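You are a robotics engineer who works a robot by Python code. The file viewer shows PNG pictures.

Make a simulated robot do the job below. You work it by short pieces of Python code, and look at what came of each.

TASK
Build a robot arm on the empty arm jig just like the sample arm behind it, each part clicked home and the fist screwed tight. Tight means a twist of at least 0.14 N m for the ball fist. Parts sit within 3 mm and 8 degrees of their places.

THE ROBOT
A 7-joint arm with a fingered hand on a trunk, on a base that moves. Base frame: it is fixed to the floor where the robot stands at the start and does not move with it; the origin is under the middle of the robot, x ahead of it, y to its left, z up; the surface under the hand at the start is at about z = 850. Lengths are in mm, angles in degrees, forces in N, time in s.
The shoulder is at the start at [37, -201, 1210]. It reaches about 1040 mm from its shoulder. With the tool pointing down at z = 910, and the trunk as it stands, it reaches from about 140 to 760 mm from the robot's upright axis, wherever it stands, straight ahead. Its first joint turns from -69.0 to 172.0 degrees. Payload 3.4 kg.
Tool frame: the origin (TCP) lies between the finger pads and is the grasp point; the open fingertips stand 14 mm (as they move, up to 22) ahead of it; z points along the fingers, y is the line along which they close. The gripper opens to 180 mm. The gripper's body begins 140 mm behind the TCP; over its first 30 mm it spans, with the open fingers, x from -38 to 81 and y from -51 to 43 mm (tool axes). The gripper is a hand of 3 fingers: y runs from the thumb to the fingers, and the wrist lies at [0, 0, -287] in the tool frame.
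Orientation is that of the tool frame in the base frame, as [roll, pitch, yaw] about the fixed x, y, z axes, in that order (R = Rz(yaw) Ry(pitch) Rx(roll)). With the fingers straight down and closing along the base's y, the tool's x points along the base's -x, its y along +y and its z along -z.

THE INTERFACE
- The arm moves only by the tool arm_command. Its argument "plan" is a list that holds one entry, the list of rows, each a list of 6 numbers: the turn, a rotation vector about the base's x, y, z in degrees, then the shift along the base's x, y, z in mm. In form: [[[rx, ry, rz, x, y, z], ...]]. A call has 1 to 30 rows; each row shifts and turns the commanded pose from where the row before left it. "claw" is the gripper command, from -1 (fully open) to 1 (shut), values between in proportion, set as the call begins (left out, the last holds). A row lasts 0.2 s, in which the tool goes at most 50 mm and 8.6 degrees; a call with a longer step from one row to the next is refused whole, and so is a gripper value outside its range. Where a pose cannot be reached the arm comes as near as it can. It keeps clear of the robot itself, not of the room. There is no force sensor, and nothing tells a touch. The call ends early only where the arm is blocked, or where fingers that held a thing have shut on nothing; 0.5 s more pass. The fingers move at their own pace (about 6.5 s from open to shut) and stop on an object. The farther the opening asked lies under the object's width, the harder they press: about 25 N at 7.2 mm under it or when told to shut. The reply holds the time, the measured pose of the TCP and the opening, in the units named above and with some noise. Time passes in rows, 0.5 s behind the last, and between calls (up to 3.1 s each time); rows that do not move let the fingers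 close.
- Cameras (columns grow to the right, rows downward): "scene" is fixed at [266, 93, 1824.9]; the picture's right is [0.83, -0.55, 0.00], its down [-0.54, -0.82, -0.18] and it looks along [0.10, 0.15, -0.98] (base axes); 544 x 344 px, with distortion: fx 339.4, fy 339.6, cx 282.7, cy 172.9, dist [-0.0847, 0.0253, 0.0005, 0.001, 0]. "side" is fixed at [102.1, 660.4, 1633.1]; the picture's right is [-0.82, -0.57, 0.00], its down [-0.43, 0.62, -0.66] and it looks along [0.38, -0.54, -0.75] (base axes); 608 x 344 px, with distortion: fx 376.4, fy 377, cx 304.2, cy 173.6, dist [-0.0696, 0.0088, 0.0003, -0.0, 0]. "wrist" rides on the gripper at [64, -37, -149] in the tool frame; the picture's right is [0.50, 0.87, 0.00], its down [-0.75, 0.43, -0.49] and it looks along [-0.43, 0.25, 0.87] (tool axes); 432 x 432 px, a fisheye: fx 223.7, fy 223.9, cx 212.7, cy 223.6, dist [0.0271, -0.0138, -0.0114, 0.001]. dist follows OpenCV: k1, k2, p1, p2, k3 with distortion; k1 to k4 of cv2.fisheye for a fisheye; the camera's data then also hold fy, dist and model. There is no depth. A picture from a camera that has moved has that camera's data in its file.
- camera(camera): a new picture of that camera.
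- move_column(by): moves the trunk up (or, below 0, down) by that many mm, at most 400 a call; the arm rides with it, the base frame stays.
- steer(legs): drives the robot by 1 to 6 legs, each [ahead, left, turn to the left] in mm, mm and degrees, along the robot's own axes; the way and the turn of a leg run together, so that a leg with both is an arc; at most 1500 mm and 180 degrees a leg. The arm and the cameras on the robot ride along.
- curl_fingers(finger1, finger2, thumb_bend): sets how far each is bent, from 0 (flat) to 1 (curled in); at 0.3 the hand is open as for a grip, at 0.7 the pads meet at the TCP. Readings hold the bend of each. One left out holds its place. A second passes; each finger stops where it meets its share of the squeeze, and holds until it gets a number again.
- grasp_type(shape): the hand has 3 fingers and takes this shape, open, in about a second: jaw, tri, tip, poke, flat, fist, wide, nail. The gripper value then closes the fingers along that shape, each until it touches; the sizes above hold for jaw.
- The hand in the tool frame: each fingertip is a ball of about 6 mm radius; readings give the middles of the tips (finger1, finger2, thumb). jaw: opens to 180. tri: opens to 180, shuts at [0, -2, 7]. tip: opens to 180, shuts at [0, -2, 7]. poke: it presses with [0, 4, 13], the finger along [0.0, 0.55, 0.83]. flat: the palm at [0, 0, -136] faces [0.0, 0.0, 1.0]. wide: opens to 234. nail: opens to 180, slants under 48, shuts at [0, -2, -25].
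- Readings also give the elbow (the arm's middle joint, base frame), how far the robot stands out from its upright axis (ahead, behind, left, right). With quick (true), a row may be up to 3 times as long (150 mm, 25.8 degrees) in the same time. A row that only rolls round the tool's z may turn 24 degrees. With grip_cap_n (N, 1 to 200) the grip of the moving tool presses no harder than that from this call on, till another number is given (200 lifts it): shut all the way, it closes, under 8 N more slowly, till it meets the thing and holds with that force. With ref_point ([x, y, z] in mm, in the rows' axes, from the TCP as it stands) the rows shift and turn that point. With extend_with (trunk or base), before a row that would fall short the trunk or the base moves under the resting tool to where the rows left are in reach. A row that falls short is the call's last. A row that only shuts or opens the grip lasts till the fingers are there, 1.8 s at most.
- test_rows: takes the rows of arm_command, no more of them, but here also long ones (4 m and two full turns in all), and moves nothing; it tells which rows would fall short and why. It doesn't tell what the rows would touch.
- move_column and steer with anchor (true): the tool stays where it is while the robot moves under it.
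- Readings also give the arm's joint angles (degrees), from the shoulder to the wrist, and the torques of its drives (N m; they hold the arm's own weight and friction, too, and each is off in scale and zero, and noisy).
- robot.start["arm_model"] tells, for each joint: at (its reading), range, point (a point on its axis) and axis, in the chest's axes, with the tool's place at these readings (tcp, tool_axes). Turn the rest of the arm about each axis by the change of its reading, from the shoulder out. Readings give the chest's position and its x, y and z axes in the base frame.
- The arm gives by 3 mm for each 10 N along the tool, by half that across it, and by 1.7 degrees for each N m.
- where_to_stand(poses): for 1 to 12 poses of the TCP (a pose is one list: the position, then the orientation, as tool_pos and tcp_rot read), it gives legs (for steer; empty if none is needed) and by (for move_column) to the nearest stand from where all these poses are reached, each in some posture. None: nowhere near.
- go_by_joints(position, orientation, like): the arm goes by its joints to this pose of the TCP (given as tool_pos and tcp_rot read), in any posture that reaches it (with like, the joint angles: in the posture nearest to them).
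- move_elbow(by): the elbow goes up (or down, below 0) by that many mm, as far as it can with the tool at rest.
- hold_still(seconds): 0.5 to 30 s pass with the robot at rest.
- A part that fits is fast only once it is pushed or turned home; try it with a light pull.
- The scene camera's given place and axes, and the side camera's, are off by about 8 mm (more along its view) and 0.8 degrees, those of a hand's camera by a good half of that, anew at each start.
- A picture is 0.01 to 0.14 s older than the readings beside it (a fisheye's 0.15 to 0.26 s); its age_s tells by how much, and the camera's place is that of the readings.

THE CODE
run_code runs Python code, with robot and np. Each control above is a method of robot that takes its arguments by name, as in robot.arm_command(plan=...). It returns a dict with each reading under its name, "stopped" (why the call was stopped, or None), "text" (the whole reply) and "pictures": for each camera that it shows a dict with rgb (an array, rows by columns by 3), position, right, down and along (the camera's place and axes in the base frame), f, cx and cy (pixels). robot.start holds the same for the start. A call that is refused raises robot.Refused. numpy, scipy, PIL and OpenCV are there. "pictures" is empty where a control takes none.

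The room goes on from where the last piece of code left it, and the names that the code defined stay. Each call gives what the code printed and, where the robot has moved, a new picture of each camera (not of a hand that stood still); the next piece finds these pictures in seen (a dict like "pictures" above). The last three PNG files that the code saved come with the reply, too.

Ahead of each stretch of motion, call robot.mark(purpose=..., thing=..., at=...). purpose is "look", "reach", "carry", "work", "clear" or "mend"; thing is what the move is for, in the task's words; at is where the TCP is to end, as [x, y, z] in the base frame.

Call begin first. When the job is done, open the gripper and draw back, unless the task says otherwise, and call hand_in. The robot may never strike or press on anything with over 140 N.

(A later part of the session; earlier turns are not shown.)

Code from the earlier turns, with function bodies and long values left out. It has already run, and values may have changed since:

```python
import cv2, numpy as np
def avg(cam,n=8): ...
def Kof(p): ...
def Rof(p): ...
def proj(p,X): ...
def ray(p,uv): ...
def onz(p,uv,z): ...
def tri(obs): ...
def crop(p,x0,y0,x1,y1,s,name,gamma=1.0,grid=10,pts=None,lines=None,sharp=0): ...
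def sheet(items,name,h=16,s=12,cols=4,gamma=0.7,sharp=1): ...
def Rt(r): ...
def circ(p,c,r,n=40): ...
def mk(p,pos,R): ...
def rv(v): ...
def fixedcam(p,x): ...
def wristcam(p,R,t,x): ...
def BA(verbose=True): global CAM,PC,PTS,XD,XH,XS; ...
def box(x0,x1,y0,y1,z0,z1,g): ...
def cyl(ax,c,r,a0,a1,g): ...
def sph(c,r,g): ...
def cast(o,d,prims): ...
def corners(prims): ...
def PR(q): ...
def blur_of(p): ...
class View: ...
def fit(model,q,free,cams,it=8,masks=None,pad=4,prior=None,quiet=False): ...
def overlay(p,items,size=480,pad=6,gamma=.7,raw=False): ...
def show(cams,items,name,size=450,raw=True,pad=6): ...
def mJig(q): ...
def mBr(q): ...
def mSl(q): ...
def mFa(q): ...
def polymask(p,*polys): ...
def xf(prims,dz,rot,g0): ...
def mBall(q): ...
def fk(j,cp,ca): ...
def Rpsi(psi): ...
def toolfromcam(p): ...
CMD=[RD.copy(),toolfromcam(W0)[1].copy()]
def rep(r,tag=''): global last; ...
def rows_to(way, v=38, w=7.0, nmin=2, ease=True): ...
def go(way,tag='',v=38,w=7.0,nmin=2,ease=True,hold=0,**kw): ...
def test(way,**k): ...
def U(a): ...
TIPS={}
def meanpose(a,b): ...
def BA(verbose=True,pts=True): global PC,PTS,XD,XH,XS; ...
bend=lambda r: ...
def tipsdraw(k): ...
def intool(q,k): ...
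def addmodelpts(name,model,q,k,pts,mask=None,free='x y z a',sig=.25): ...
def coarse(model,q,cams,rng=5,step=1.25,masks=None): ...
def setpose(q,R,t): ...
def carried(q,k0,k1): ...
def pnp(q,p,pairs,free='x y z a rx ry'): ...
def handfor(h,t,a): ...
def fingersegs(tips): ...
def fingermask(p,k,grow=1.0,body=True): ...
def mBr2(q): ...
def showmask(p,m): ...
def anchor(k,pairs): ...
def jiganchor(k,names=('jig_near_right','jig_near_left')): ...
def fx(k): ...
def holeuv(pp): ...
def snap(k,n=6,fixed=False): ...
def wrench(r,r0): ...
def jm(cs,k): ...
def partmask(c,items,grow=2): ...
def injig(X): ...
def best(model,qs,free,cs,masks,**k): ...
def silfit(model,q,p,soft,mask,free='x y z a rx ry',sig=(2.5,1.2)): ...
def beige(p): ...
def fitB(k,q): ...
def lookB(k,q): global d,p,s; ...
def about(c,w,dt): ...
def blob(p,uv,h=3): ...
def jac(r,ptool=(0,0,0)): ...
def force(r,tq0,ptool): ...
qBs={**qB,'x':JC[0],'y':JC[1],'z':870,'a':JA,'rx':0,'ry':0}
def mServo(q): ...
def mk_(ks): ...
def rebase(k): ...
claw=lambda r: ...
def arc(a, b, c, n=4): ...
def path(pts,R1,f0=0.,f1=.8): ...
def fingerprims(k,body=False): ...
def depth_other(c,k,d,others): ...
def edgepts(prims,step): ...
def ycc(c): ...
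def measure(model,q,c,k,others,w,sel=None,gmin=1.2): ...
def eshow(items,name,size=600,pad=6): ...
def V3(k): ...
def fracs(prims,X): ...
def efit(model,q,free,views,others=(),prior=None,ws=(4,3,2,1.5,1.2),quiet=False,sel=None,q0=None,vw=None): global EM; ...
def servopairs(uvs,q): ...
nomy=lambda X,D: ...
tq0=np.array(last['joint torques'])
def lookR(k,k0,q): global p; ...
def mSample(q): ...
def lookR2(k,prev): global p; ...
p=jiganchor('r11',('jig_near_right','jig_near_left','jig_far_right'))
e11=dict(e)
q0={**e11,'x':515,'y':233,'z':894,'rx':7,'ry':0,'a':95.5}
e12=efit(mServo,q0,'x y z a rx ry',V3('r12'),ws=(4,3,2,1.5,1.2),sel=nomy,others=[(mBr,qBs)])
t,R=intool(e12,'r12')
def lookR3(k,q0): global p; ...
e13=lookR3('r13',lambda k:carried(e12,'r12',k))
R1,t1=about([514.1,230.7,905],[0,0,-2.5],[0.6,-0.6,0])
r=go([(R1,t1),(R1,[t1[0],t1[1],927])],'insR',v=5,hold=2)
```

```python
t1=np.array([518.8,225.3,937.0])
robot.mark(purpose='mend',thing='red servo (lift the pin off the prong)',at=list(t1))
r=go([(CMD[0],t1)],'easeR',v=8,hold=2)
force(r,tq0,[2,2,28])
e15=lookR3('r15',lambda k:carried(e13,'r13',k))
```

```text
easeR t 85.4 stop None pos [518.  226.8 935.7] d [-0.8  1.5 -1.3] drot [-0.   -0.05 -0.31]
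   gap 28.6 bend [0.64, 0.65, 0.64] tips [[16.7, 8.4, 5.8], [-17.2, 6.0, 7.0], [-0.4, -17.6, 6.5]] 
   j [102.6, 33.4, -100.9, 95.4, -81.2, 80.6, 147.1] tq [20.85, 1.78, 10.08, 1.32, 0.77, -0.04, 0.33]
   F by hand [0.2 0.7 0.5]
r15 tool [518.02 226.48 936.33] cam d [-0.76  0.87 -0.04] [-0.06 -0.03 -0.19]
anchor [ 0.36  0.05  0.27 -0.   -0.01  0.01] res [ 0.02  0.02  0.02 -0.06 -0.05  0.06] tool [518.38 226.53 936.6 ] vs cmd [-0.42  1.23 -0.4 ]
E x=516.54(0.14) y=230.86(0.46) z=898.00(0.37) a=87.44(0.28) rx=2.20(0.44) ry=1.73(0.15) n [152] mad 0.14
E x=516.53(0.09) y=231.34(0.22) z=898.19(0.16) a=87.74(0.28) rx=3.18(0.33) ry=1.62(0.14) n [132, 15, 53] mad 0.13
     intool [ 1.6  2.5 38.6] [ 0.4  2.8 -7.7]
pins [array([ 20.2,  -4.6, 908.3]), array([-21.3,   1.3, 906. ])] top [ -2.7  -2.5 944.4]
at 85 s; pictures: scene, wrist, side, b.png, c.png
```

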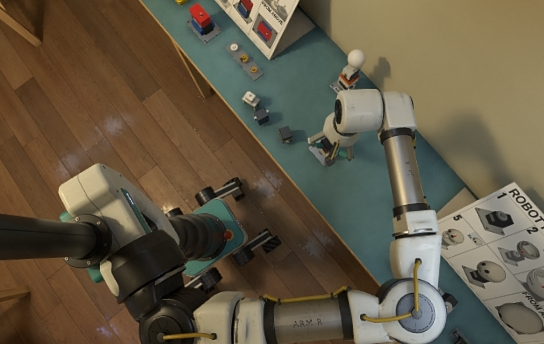

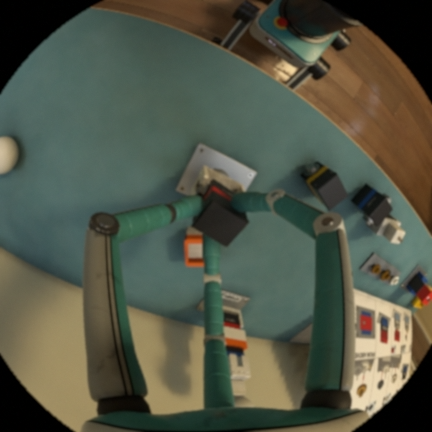

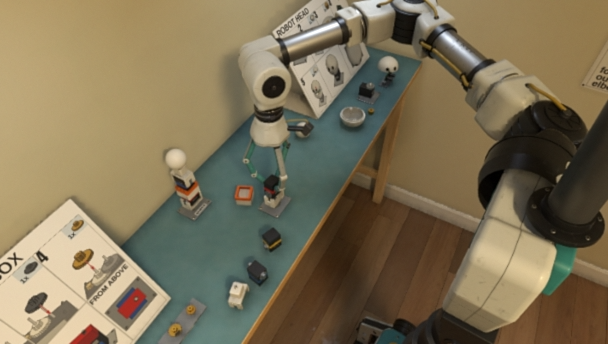

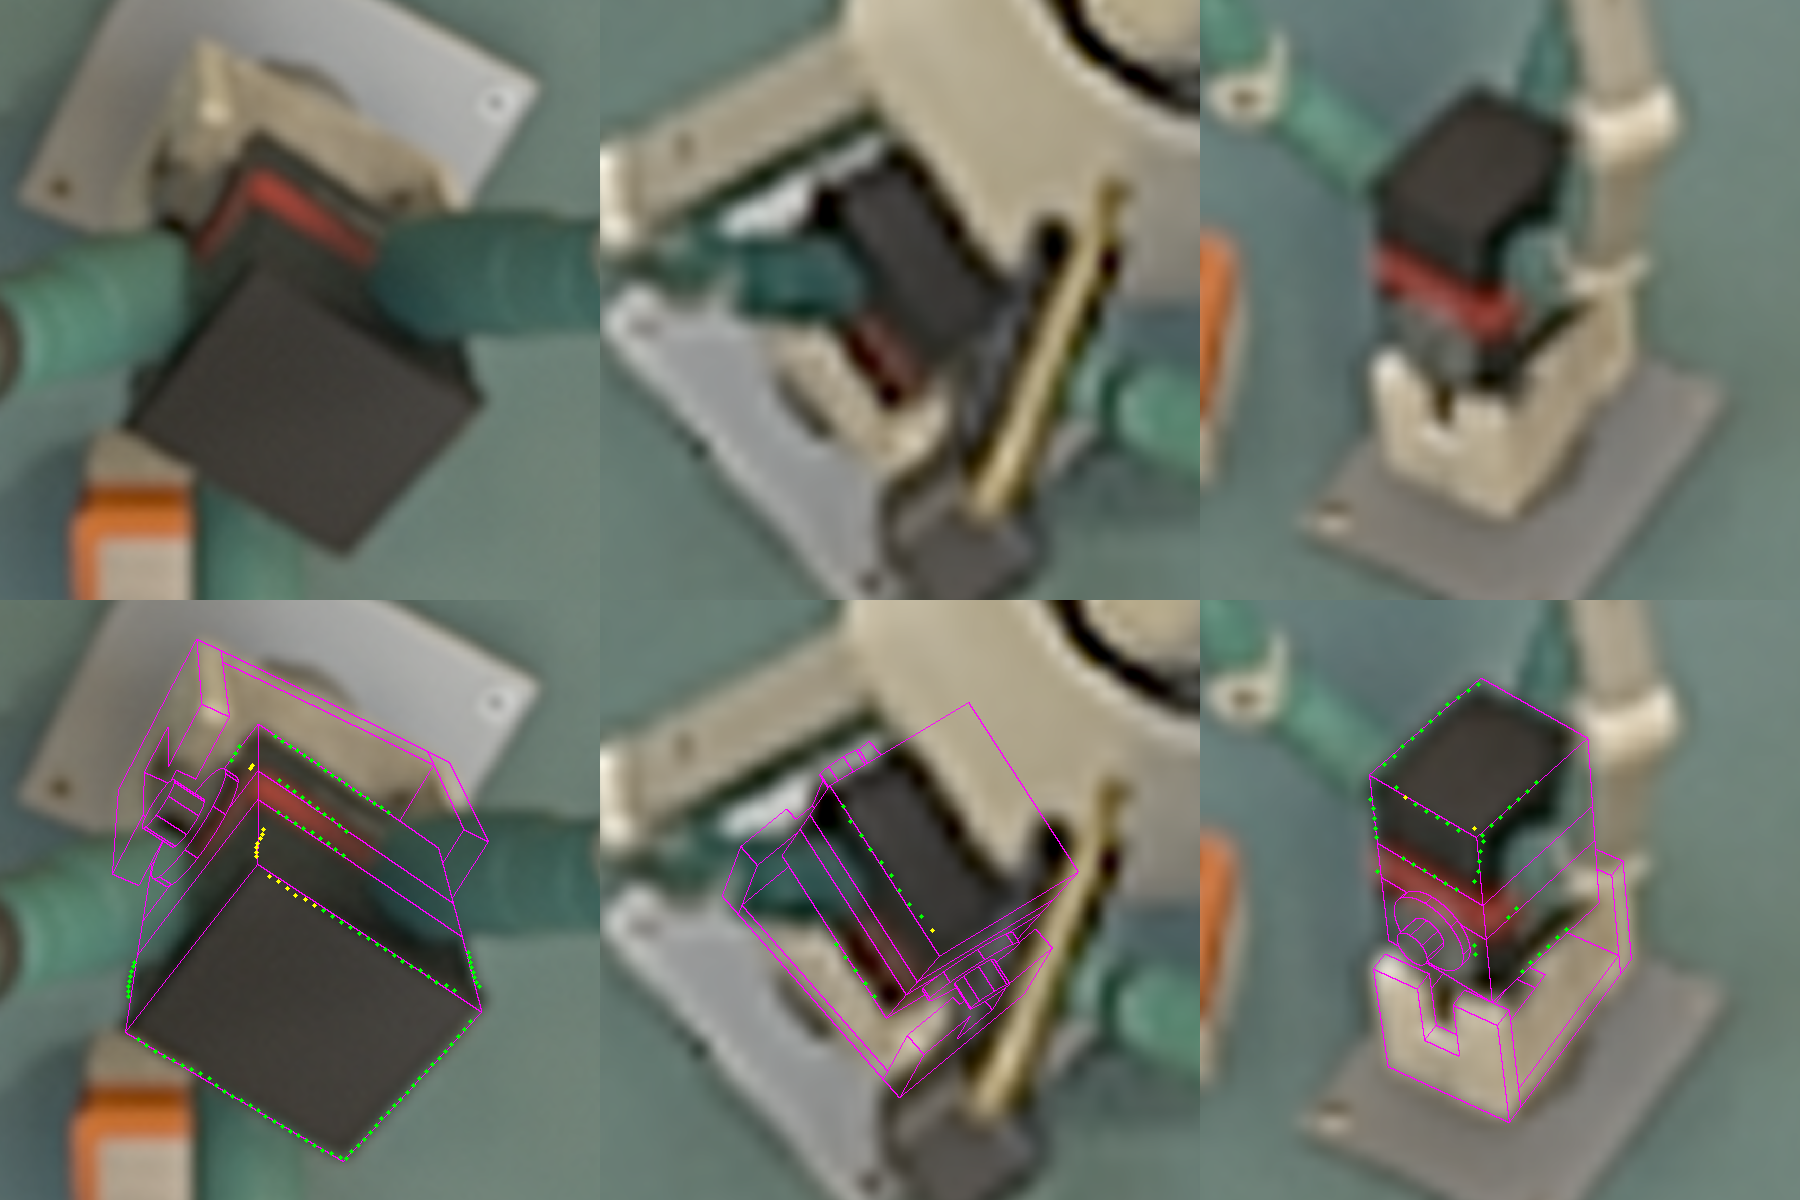

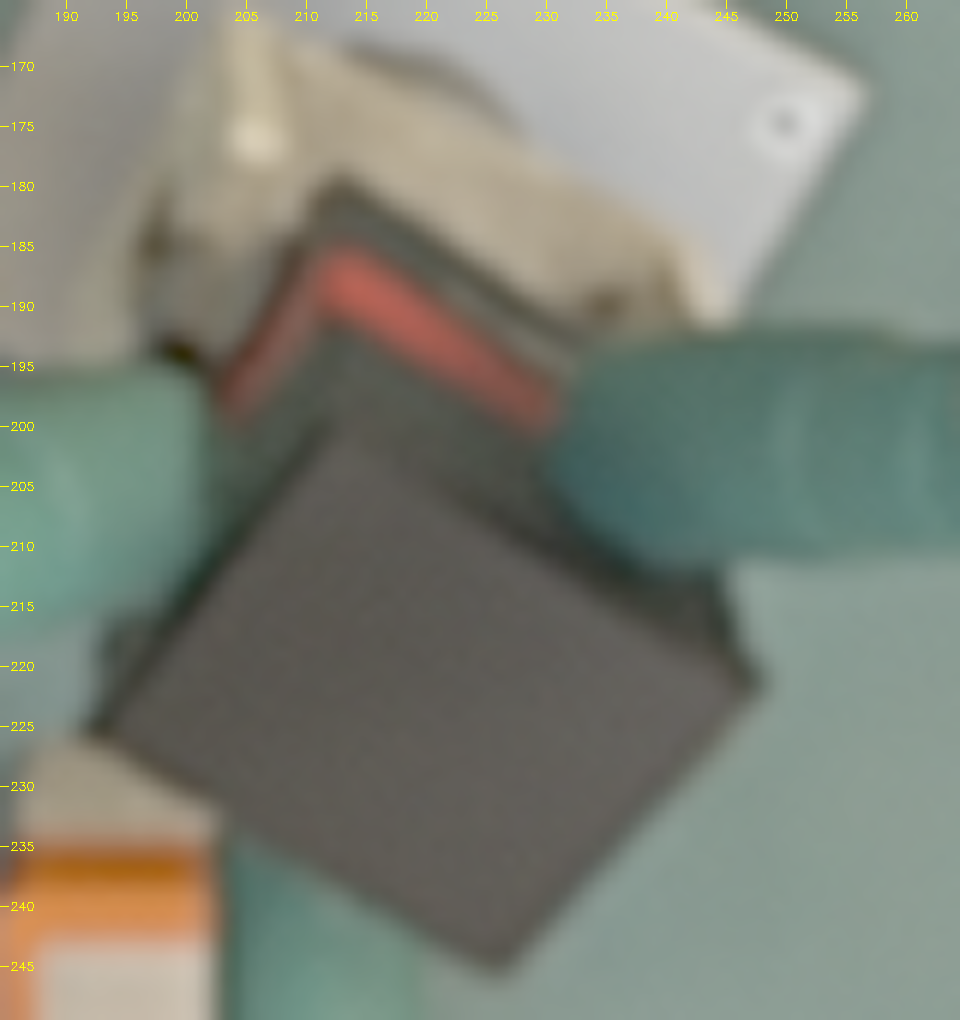

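```python
R1,t1=about([516.5,231.1,900],[-2.7,-1.4,7.8],[-1.9,0.0,0]);print(t1)
robot.mark(purpose='mend',thing='red servo (square it over the slots)',at=list(t1))
r=go([(R1,t1)],'alignR',v=8,w=4,hold=2)
force(r,tq0,[2,2,28])
e16=lookR3('r16',lambda k:carried(e15,'r15',k))
```

```text
[516.64 227.35 937.28]
alignR t 86.8 stop None pos [515.9 227.3 937.6] d [-0.7 -0.   0.3] drot [ 0.17 -0.08 -0.23]
   gap 28.5 bend [0.64, 0.65, 0.64] tips [[19.6, 7.6, 7.3], [-16.3, 7.0, 5.4], [-0.3, -16.8, 5.7]] 
   j [103.3, 31.9, -101.2, 96.1, -82.8, 82.0, 141.7] tq [21.15, 0.76, 9.58, 0.48, 0.73, 0.06, 0.22]
   F by hand [0.3 0.5 0.3]
r16 tool [515.77 227.99 937.05] cam d [-1.    1.33 -0.78] [ 0.2  -0.18 -0.15]
anchor [-0.05 -0.11  0.23  0.01  0.01 -0.1 ] res [ 0.22 -0.08 -0.06  0.26 -0.19 -0.17] tool [515.72 227.88 937.28] vs cmd [-0.92  0.53  0.  ]
E x=513.27(0.11) y=229.12(0.37) z=899.55(0.31) a=102.03(0.25) rx=-0.82(0.38) ry=-0.93(0.16) n [145] mad 0.09
E x=513.87(0.12) y=228.12(0.52) z=898.68(0.18) a=100.97(0.38) rx=-3.06(0.77) ry=-1.30(0.19) n [133, 16, 55] mad 0.18
     intool [ 2.6 -0.  38.6] [ 2.2  3.3 -7.6]
pins [array([ 18.4,   3.6, 906.5]), array([-23.3,  -0.2, 908.9])] top [ -0.4   2.3 944.9]
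at 87 s; pictures: scene, wrist, side, b.png, c.png
```

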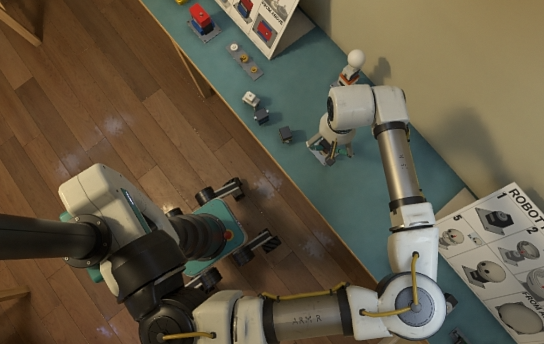

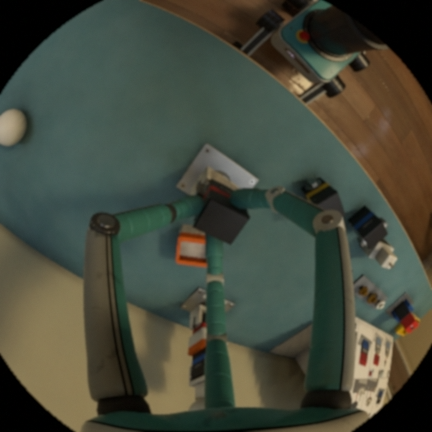

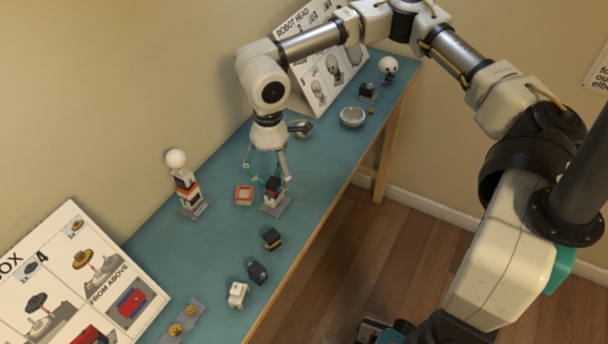

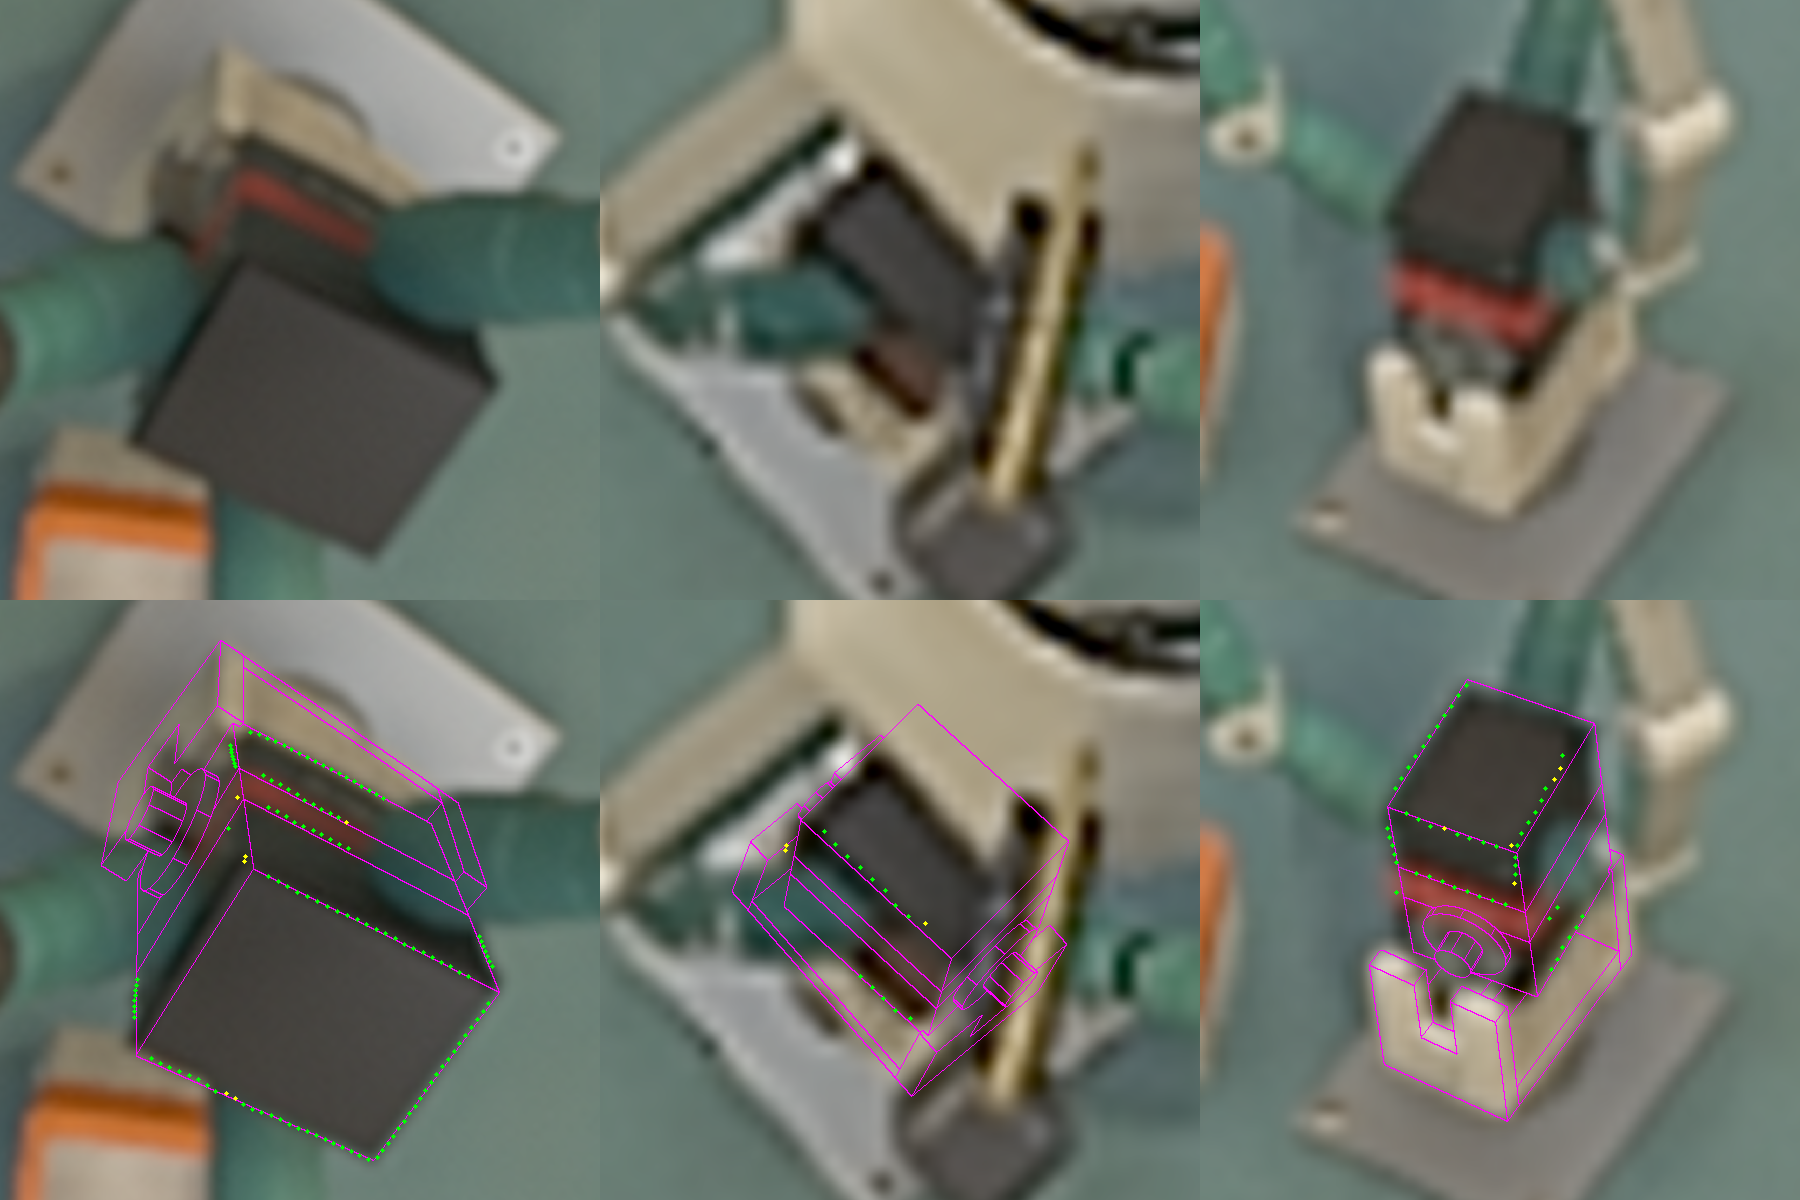

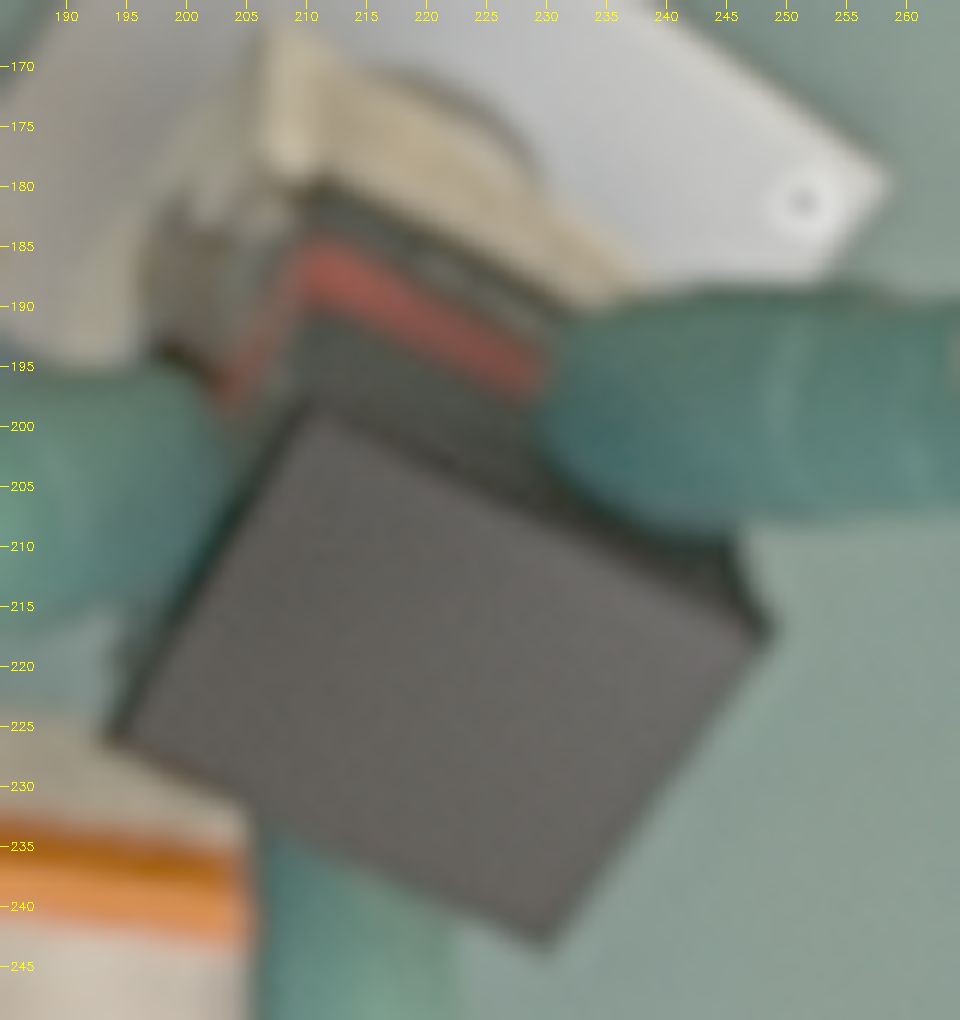

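```python
q=e16
for i in range(4):
    r=robot.hold_still(seconds=0.5);last=r
    k=f'h{i}';p=avg('wrist',3);CAM[k]={**CAM['r16'],'rgb':p['rgb']};TIPS[k]=np.array(r['fingertips']);PC[k]=PC['r16']
    print(r['time_s'],r['fingertips'],r['finger_gap'],r['tool_pos'],end=' ')
    q=efit(mServo,q,'x y z a rx ry',[(CAM[k],k)],ws=(4,3,2,1.5,1.2),others=[(mBr,qBs)])
```

```text
87.3 [[19.6, 7.6, 7.3], [-16.2, 7.1, 7.1], [-0.3, -16.8, 5.7]] 28.5 [516.0, 227.2, 937.7] E x=513.27(0.11) y=229.33(0.35) z=899.29(0.31) a=102.39(0.24) rx=-0.63(0.36) ry=-0.79(0.15) n [146] mad 0.11
87.8 [[19.6, 7.6, 7.3], [-16.2, 7.1, 7.1], [-0.3, -16.8, 5.7]] 28.5 [516.0, 227.2, 937.7] E x=513.24(0.12) y=229.69(0.34) z=899.09(0.30) a=102.14(0.28) rx=-0.26(0.37) ry=-0.66(0.16) n [142] mad 0.12
88.3 [[19.6, 7.6, 7.3], [-16.3, 7.5, 6.3], [-0.3, -16.8, 5.7]] 28.5 [516.0, 227.2, 937.6] E x=513.28(0.11) y=229.23(0.37) z=899.49(0.32) a=102.18(0.25) rx=-0.58(0.37) ry=-0.87(0.16) n [149] mad 0.10
88.8 [[19.6, 7.6, 7.3], [-16.3, 7.5, 6.3], [-0.3, -16.8, 5.7]] 28.5 [516.0, 227.2, 937.6] E x=513.21(0.11) y=229.12(0.35) z=899.77(0.31) a=102.06(0.28) rx=-0.45(0.37) ry=-0.94(0.16) n [143] mad 0.10
at 89 s; pictures: scene, wrist, side
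```

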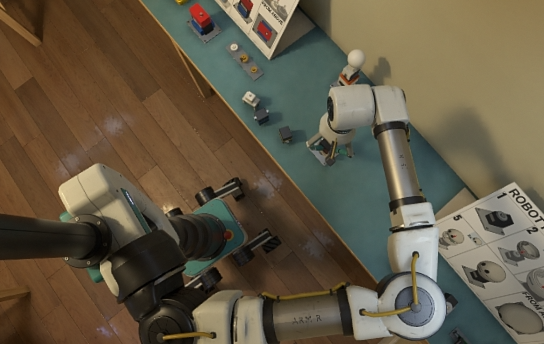

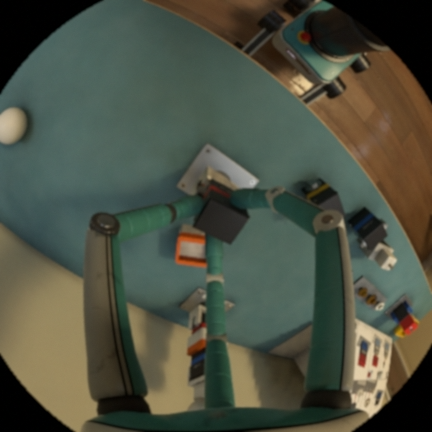

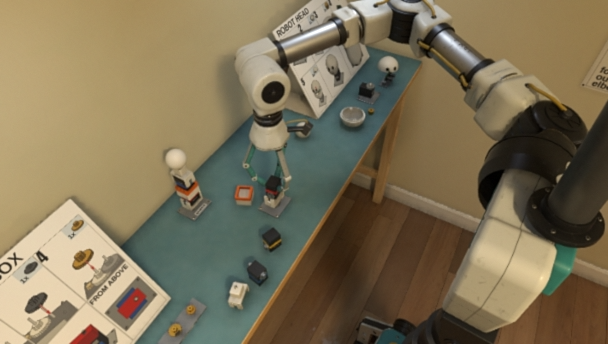

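```python
R1,t1=about([513.6,229.3,899],[0,1.1,-6.8],[1.05,0.9,-1.5]);print(t1)
robot.mark(purpose='mend',thing='red servo (square it over the slots)',at=list(t1))
r=go([(R1,t1)],'alignR',v=8,w=3,hold=2)
force(r,tq0,[2,2,28])
e17=lookR3('r17',lambda k:carried(q,'r16',k))
```

```text
[518.17 227.86 935.72]
alignR t 90.2 stop None pos [517.3 227.9 936. ] d [-0.9  0.   0.3] drot [ 0.11 -0.09 -0.03]
   gap 28.6 bend [0.64, 0.66, 0.64] tips [[19.6, 7.6, 7.3], [-15.5, 6.8, 5.3], [0.1, -18.2, 6.8]] 
   j [103.0, 31.4, -101.4, 94.7, -81.9, 82.4, 147.4] tq [20.64, 0.78, 10.35, 0.59, 0.8, -0.23, 0.23]
   F by hand [0.5 1.5 0.2]
r17 tool [516.88 228.22 935.55] cam d [-1.71  0.68 -0.62] [ 0.07  0.05 -0.01]
anchor [-0.05 -0.16  0.28 -0.01 -0.    0.04] res [-0.    0.12  0.11 -0.18 -0.11  0.06] tool [516.83 228.06 935.83] vs cmd [-1.34  0.2   0.11]
E x=513.70(0.13) y=229.53(0.40) z=897.72(0.36) a=96.30(0.28) rx=-0.71(0.42) ry=0.33(0.15) n [141] mad 0.17
E x=513.95(0.12) y=230.40(0.64) z=896.75(0.22) a=96.06(0.47) rx=-0.14(0.90) ry=0.51(0.17) n [121, 13, 52] mad 0.20
     intool [ 2.7  1.9 39.1] [ 2.3  2.8 -7.2]
pins [array([ 20.3,   1.3, 905.7]), array([-21.7,   1.1, 905.8])] top [ -0.6   0.8 943. ]
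at 90 s; pictures: scene, wrist, side, b.png, c.png
```

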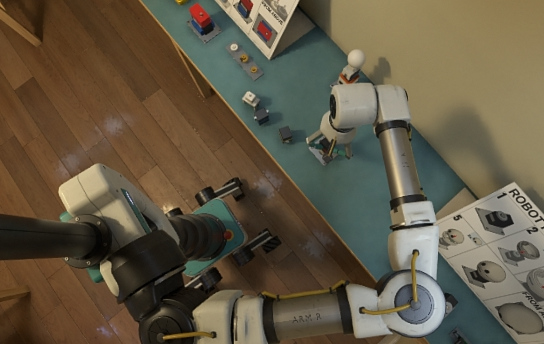

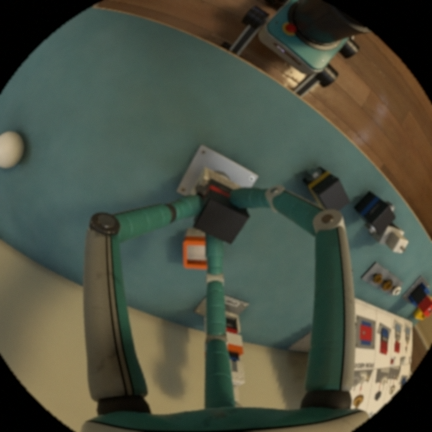

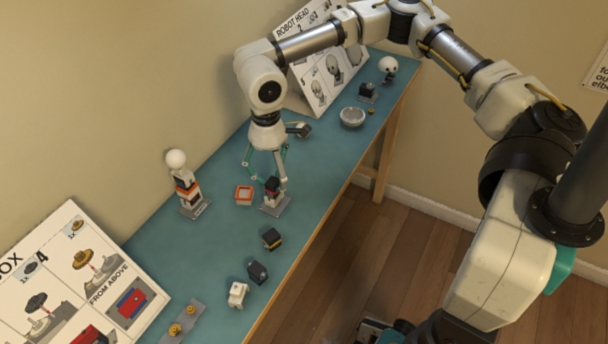

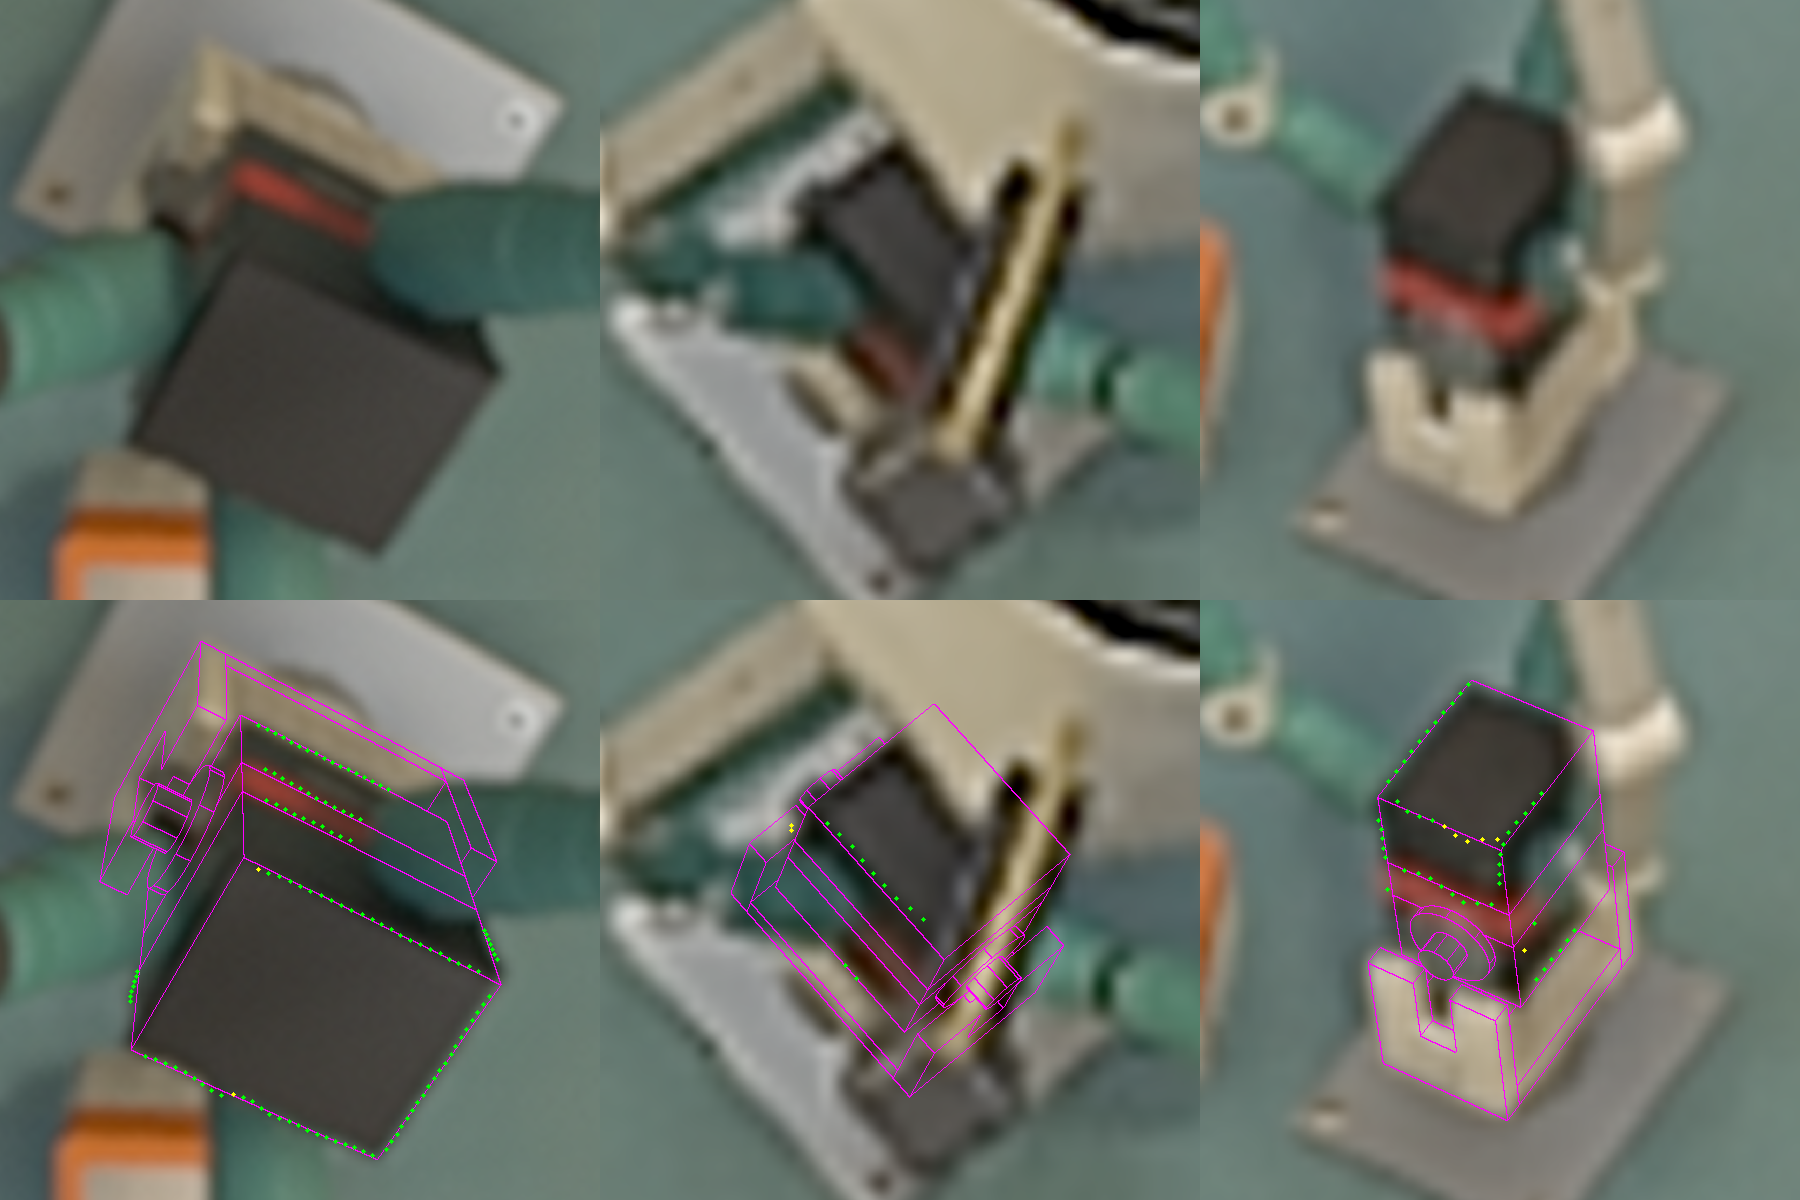

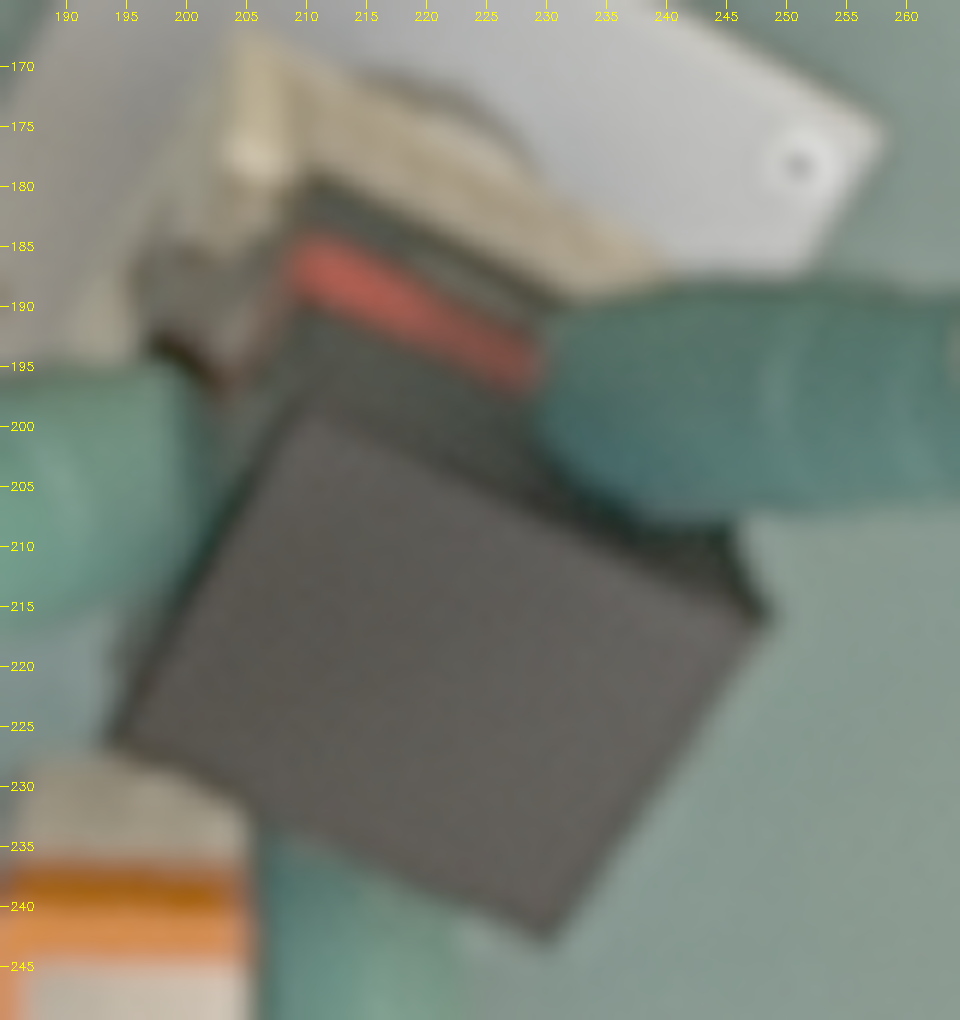

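```python
R1,t1=about([514,230,899],[0,0,-0.6],[0.9,-1.0,0]);print(t1)
robot.mark(purpose='mend',thing='red servo (pins into the slots)',at=[t1[0],t1[1],928])
r=go([(R1,t1),(R1,[t1[0],t1[1],928])],'insR',v=4,hold=2)
force(r,tq0,[2,2,28])
e18=lookR3('r18',lambda k:carried(e17,'r17',k))
```

```text
[519.05 226.82 935.72]
insR t 91.5 stop None pos [517.8 225.3 931.8] d [-1.2 -1.5  3.8] drot [ 0.19  0.11 -0.33]
   gap 28.6 bend [0.64, 0.66, 0.64] tips [[21.0, 5.4, 6.4], [-14.2, 6.0, 4.8], [0.1, -18.2, 6.8]] 
   j [102.5, 31.4, -101.5, 94.2, -82.1, 82.2, 147.6] tq [17.53, -0.06, 8.06, 0.36, 0.08, -1.2, 0.27]
   F by hand [ 2.5  3.9 -8. ]
r18 tool [517.48 225.66 931.56] cam d [-1.88 -0.79  3.31] [ 0.16  0.11 -0.12]
anchor [ 0.28  0.7  -0.02  0.01 -0.01  0.01] res [ 0.08 -0.01 -0.09 -0.06  0.03  0.11] tool [517.77 226.37 931.54] vs cmd [-1.28 -0.45  3.54]
E x=513.64(0.18) y=232.37(0.57) z=894.79(0.45) a=97.43(0.42) rx=7.91(0.74) ry=1.40(0.23) n [110] mad 0.15
E x=513.81(0.14) y=231.85(0.58) z=894.70(0.24) a=96.85(0.46) rx=7.12(0.81) ry=1.18(0.21) n [110, 9, 54] mad 0.16
     intool [ 3.5  5.  36.9] [ 3.   0.1 -9.1]
pins [array([ 20.5,   1.5, 906.3]), array([-21.2,   0.8, 901. ])] top [ -5.    0.9 940.6]
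at 92 s; pictures: scene, wrist, side, b.png, c.png
```

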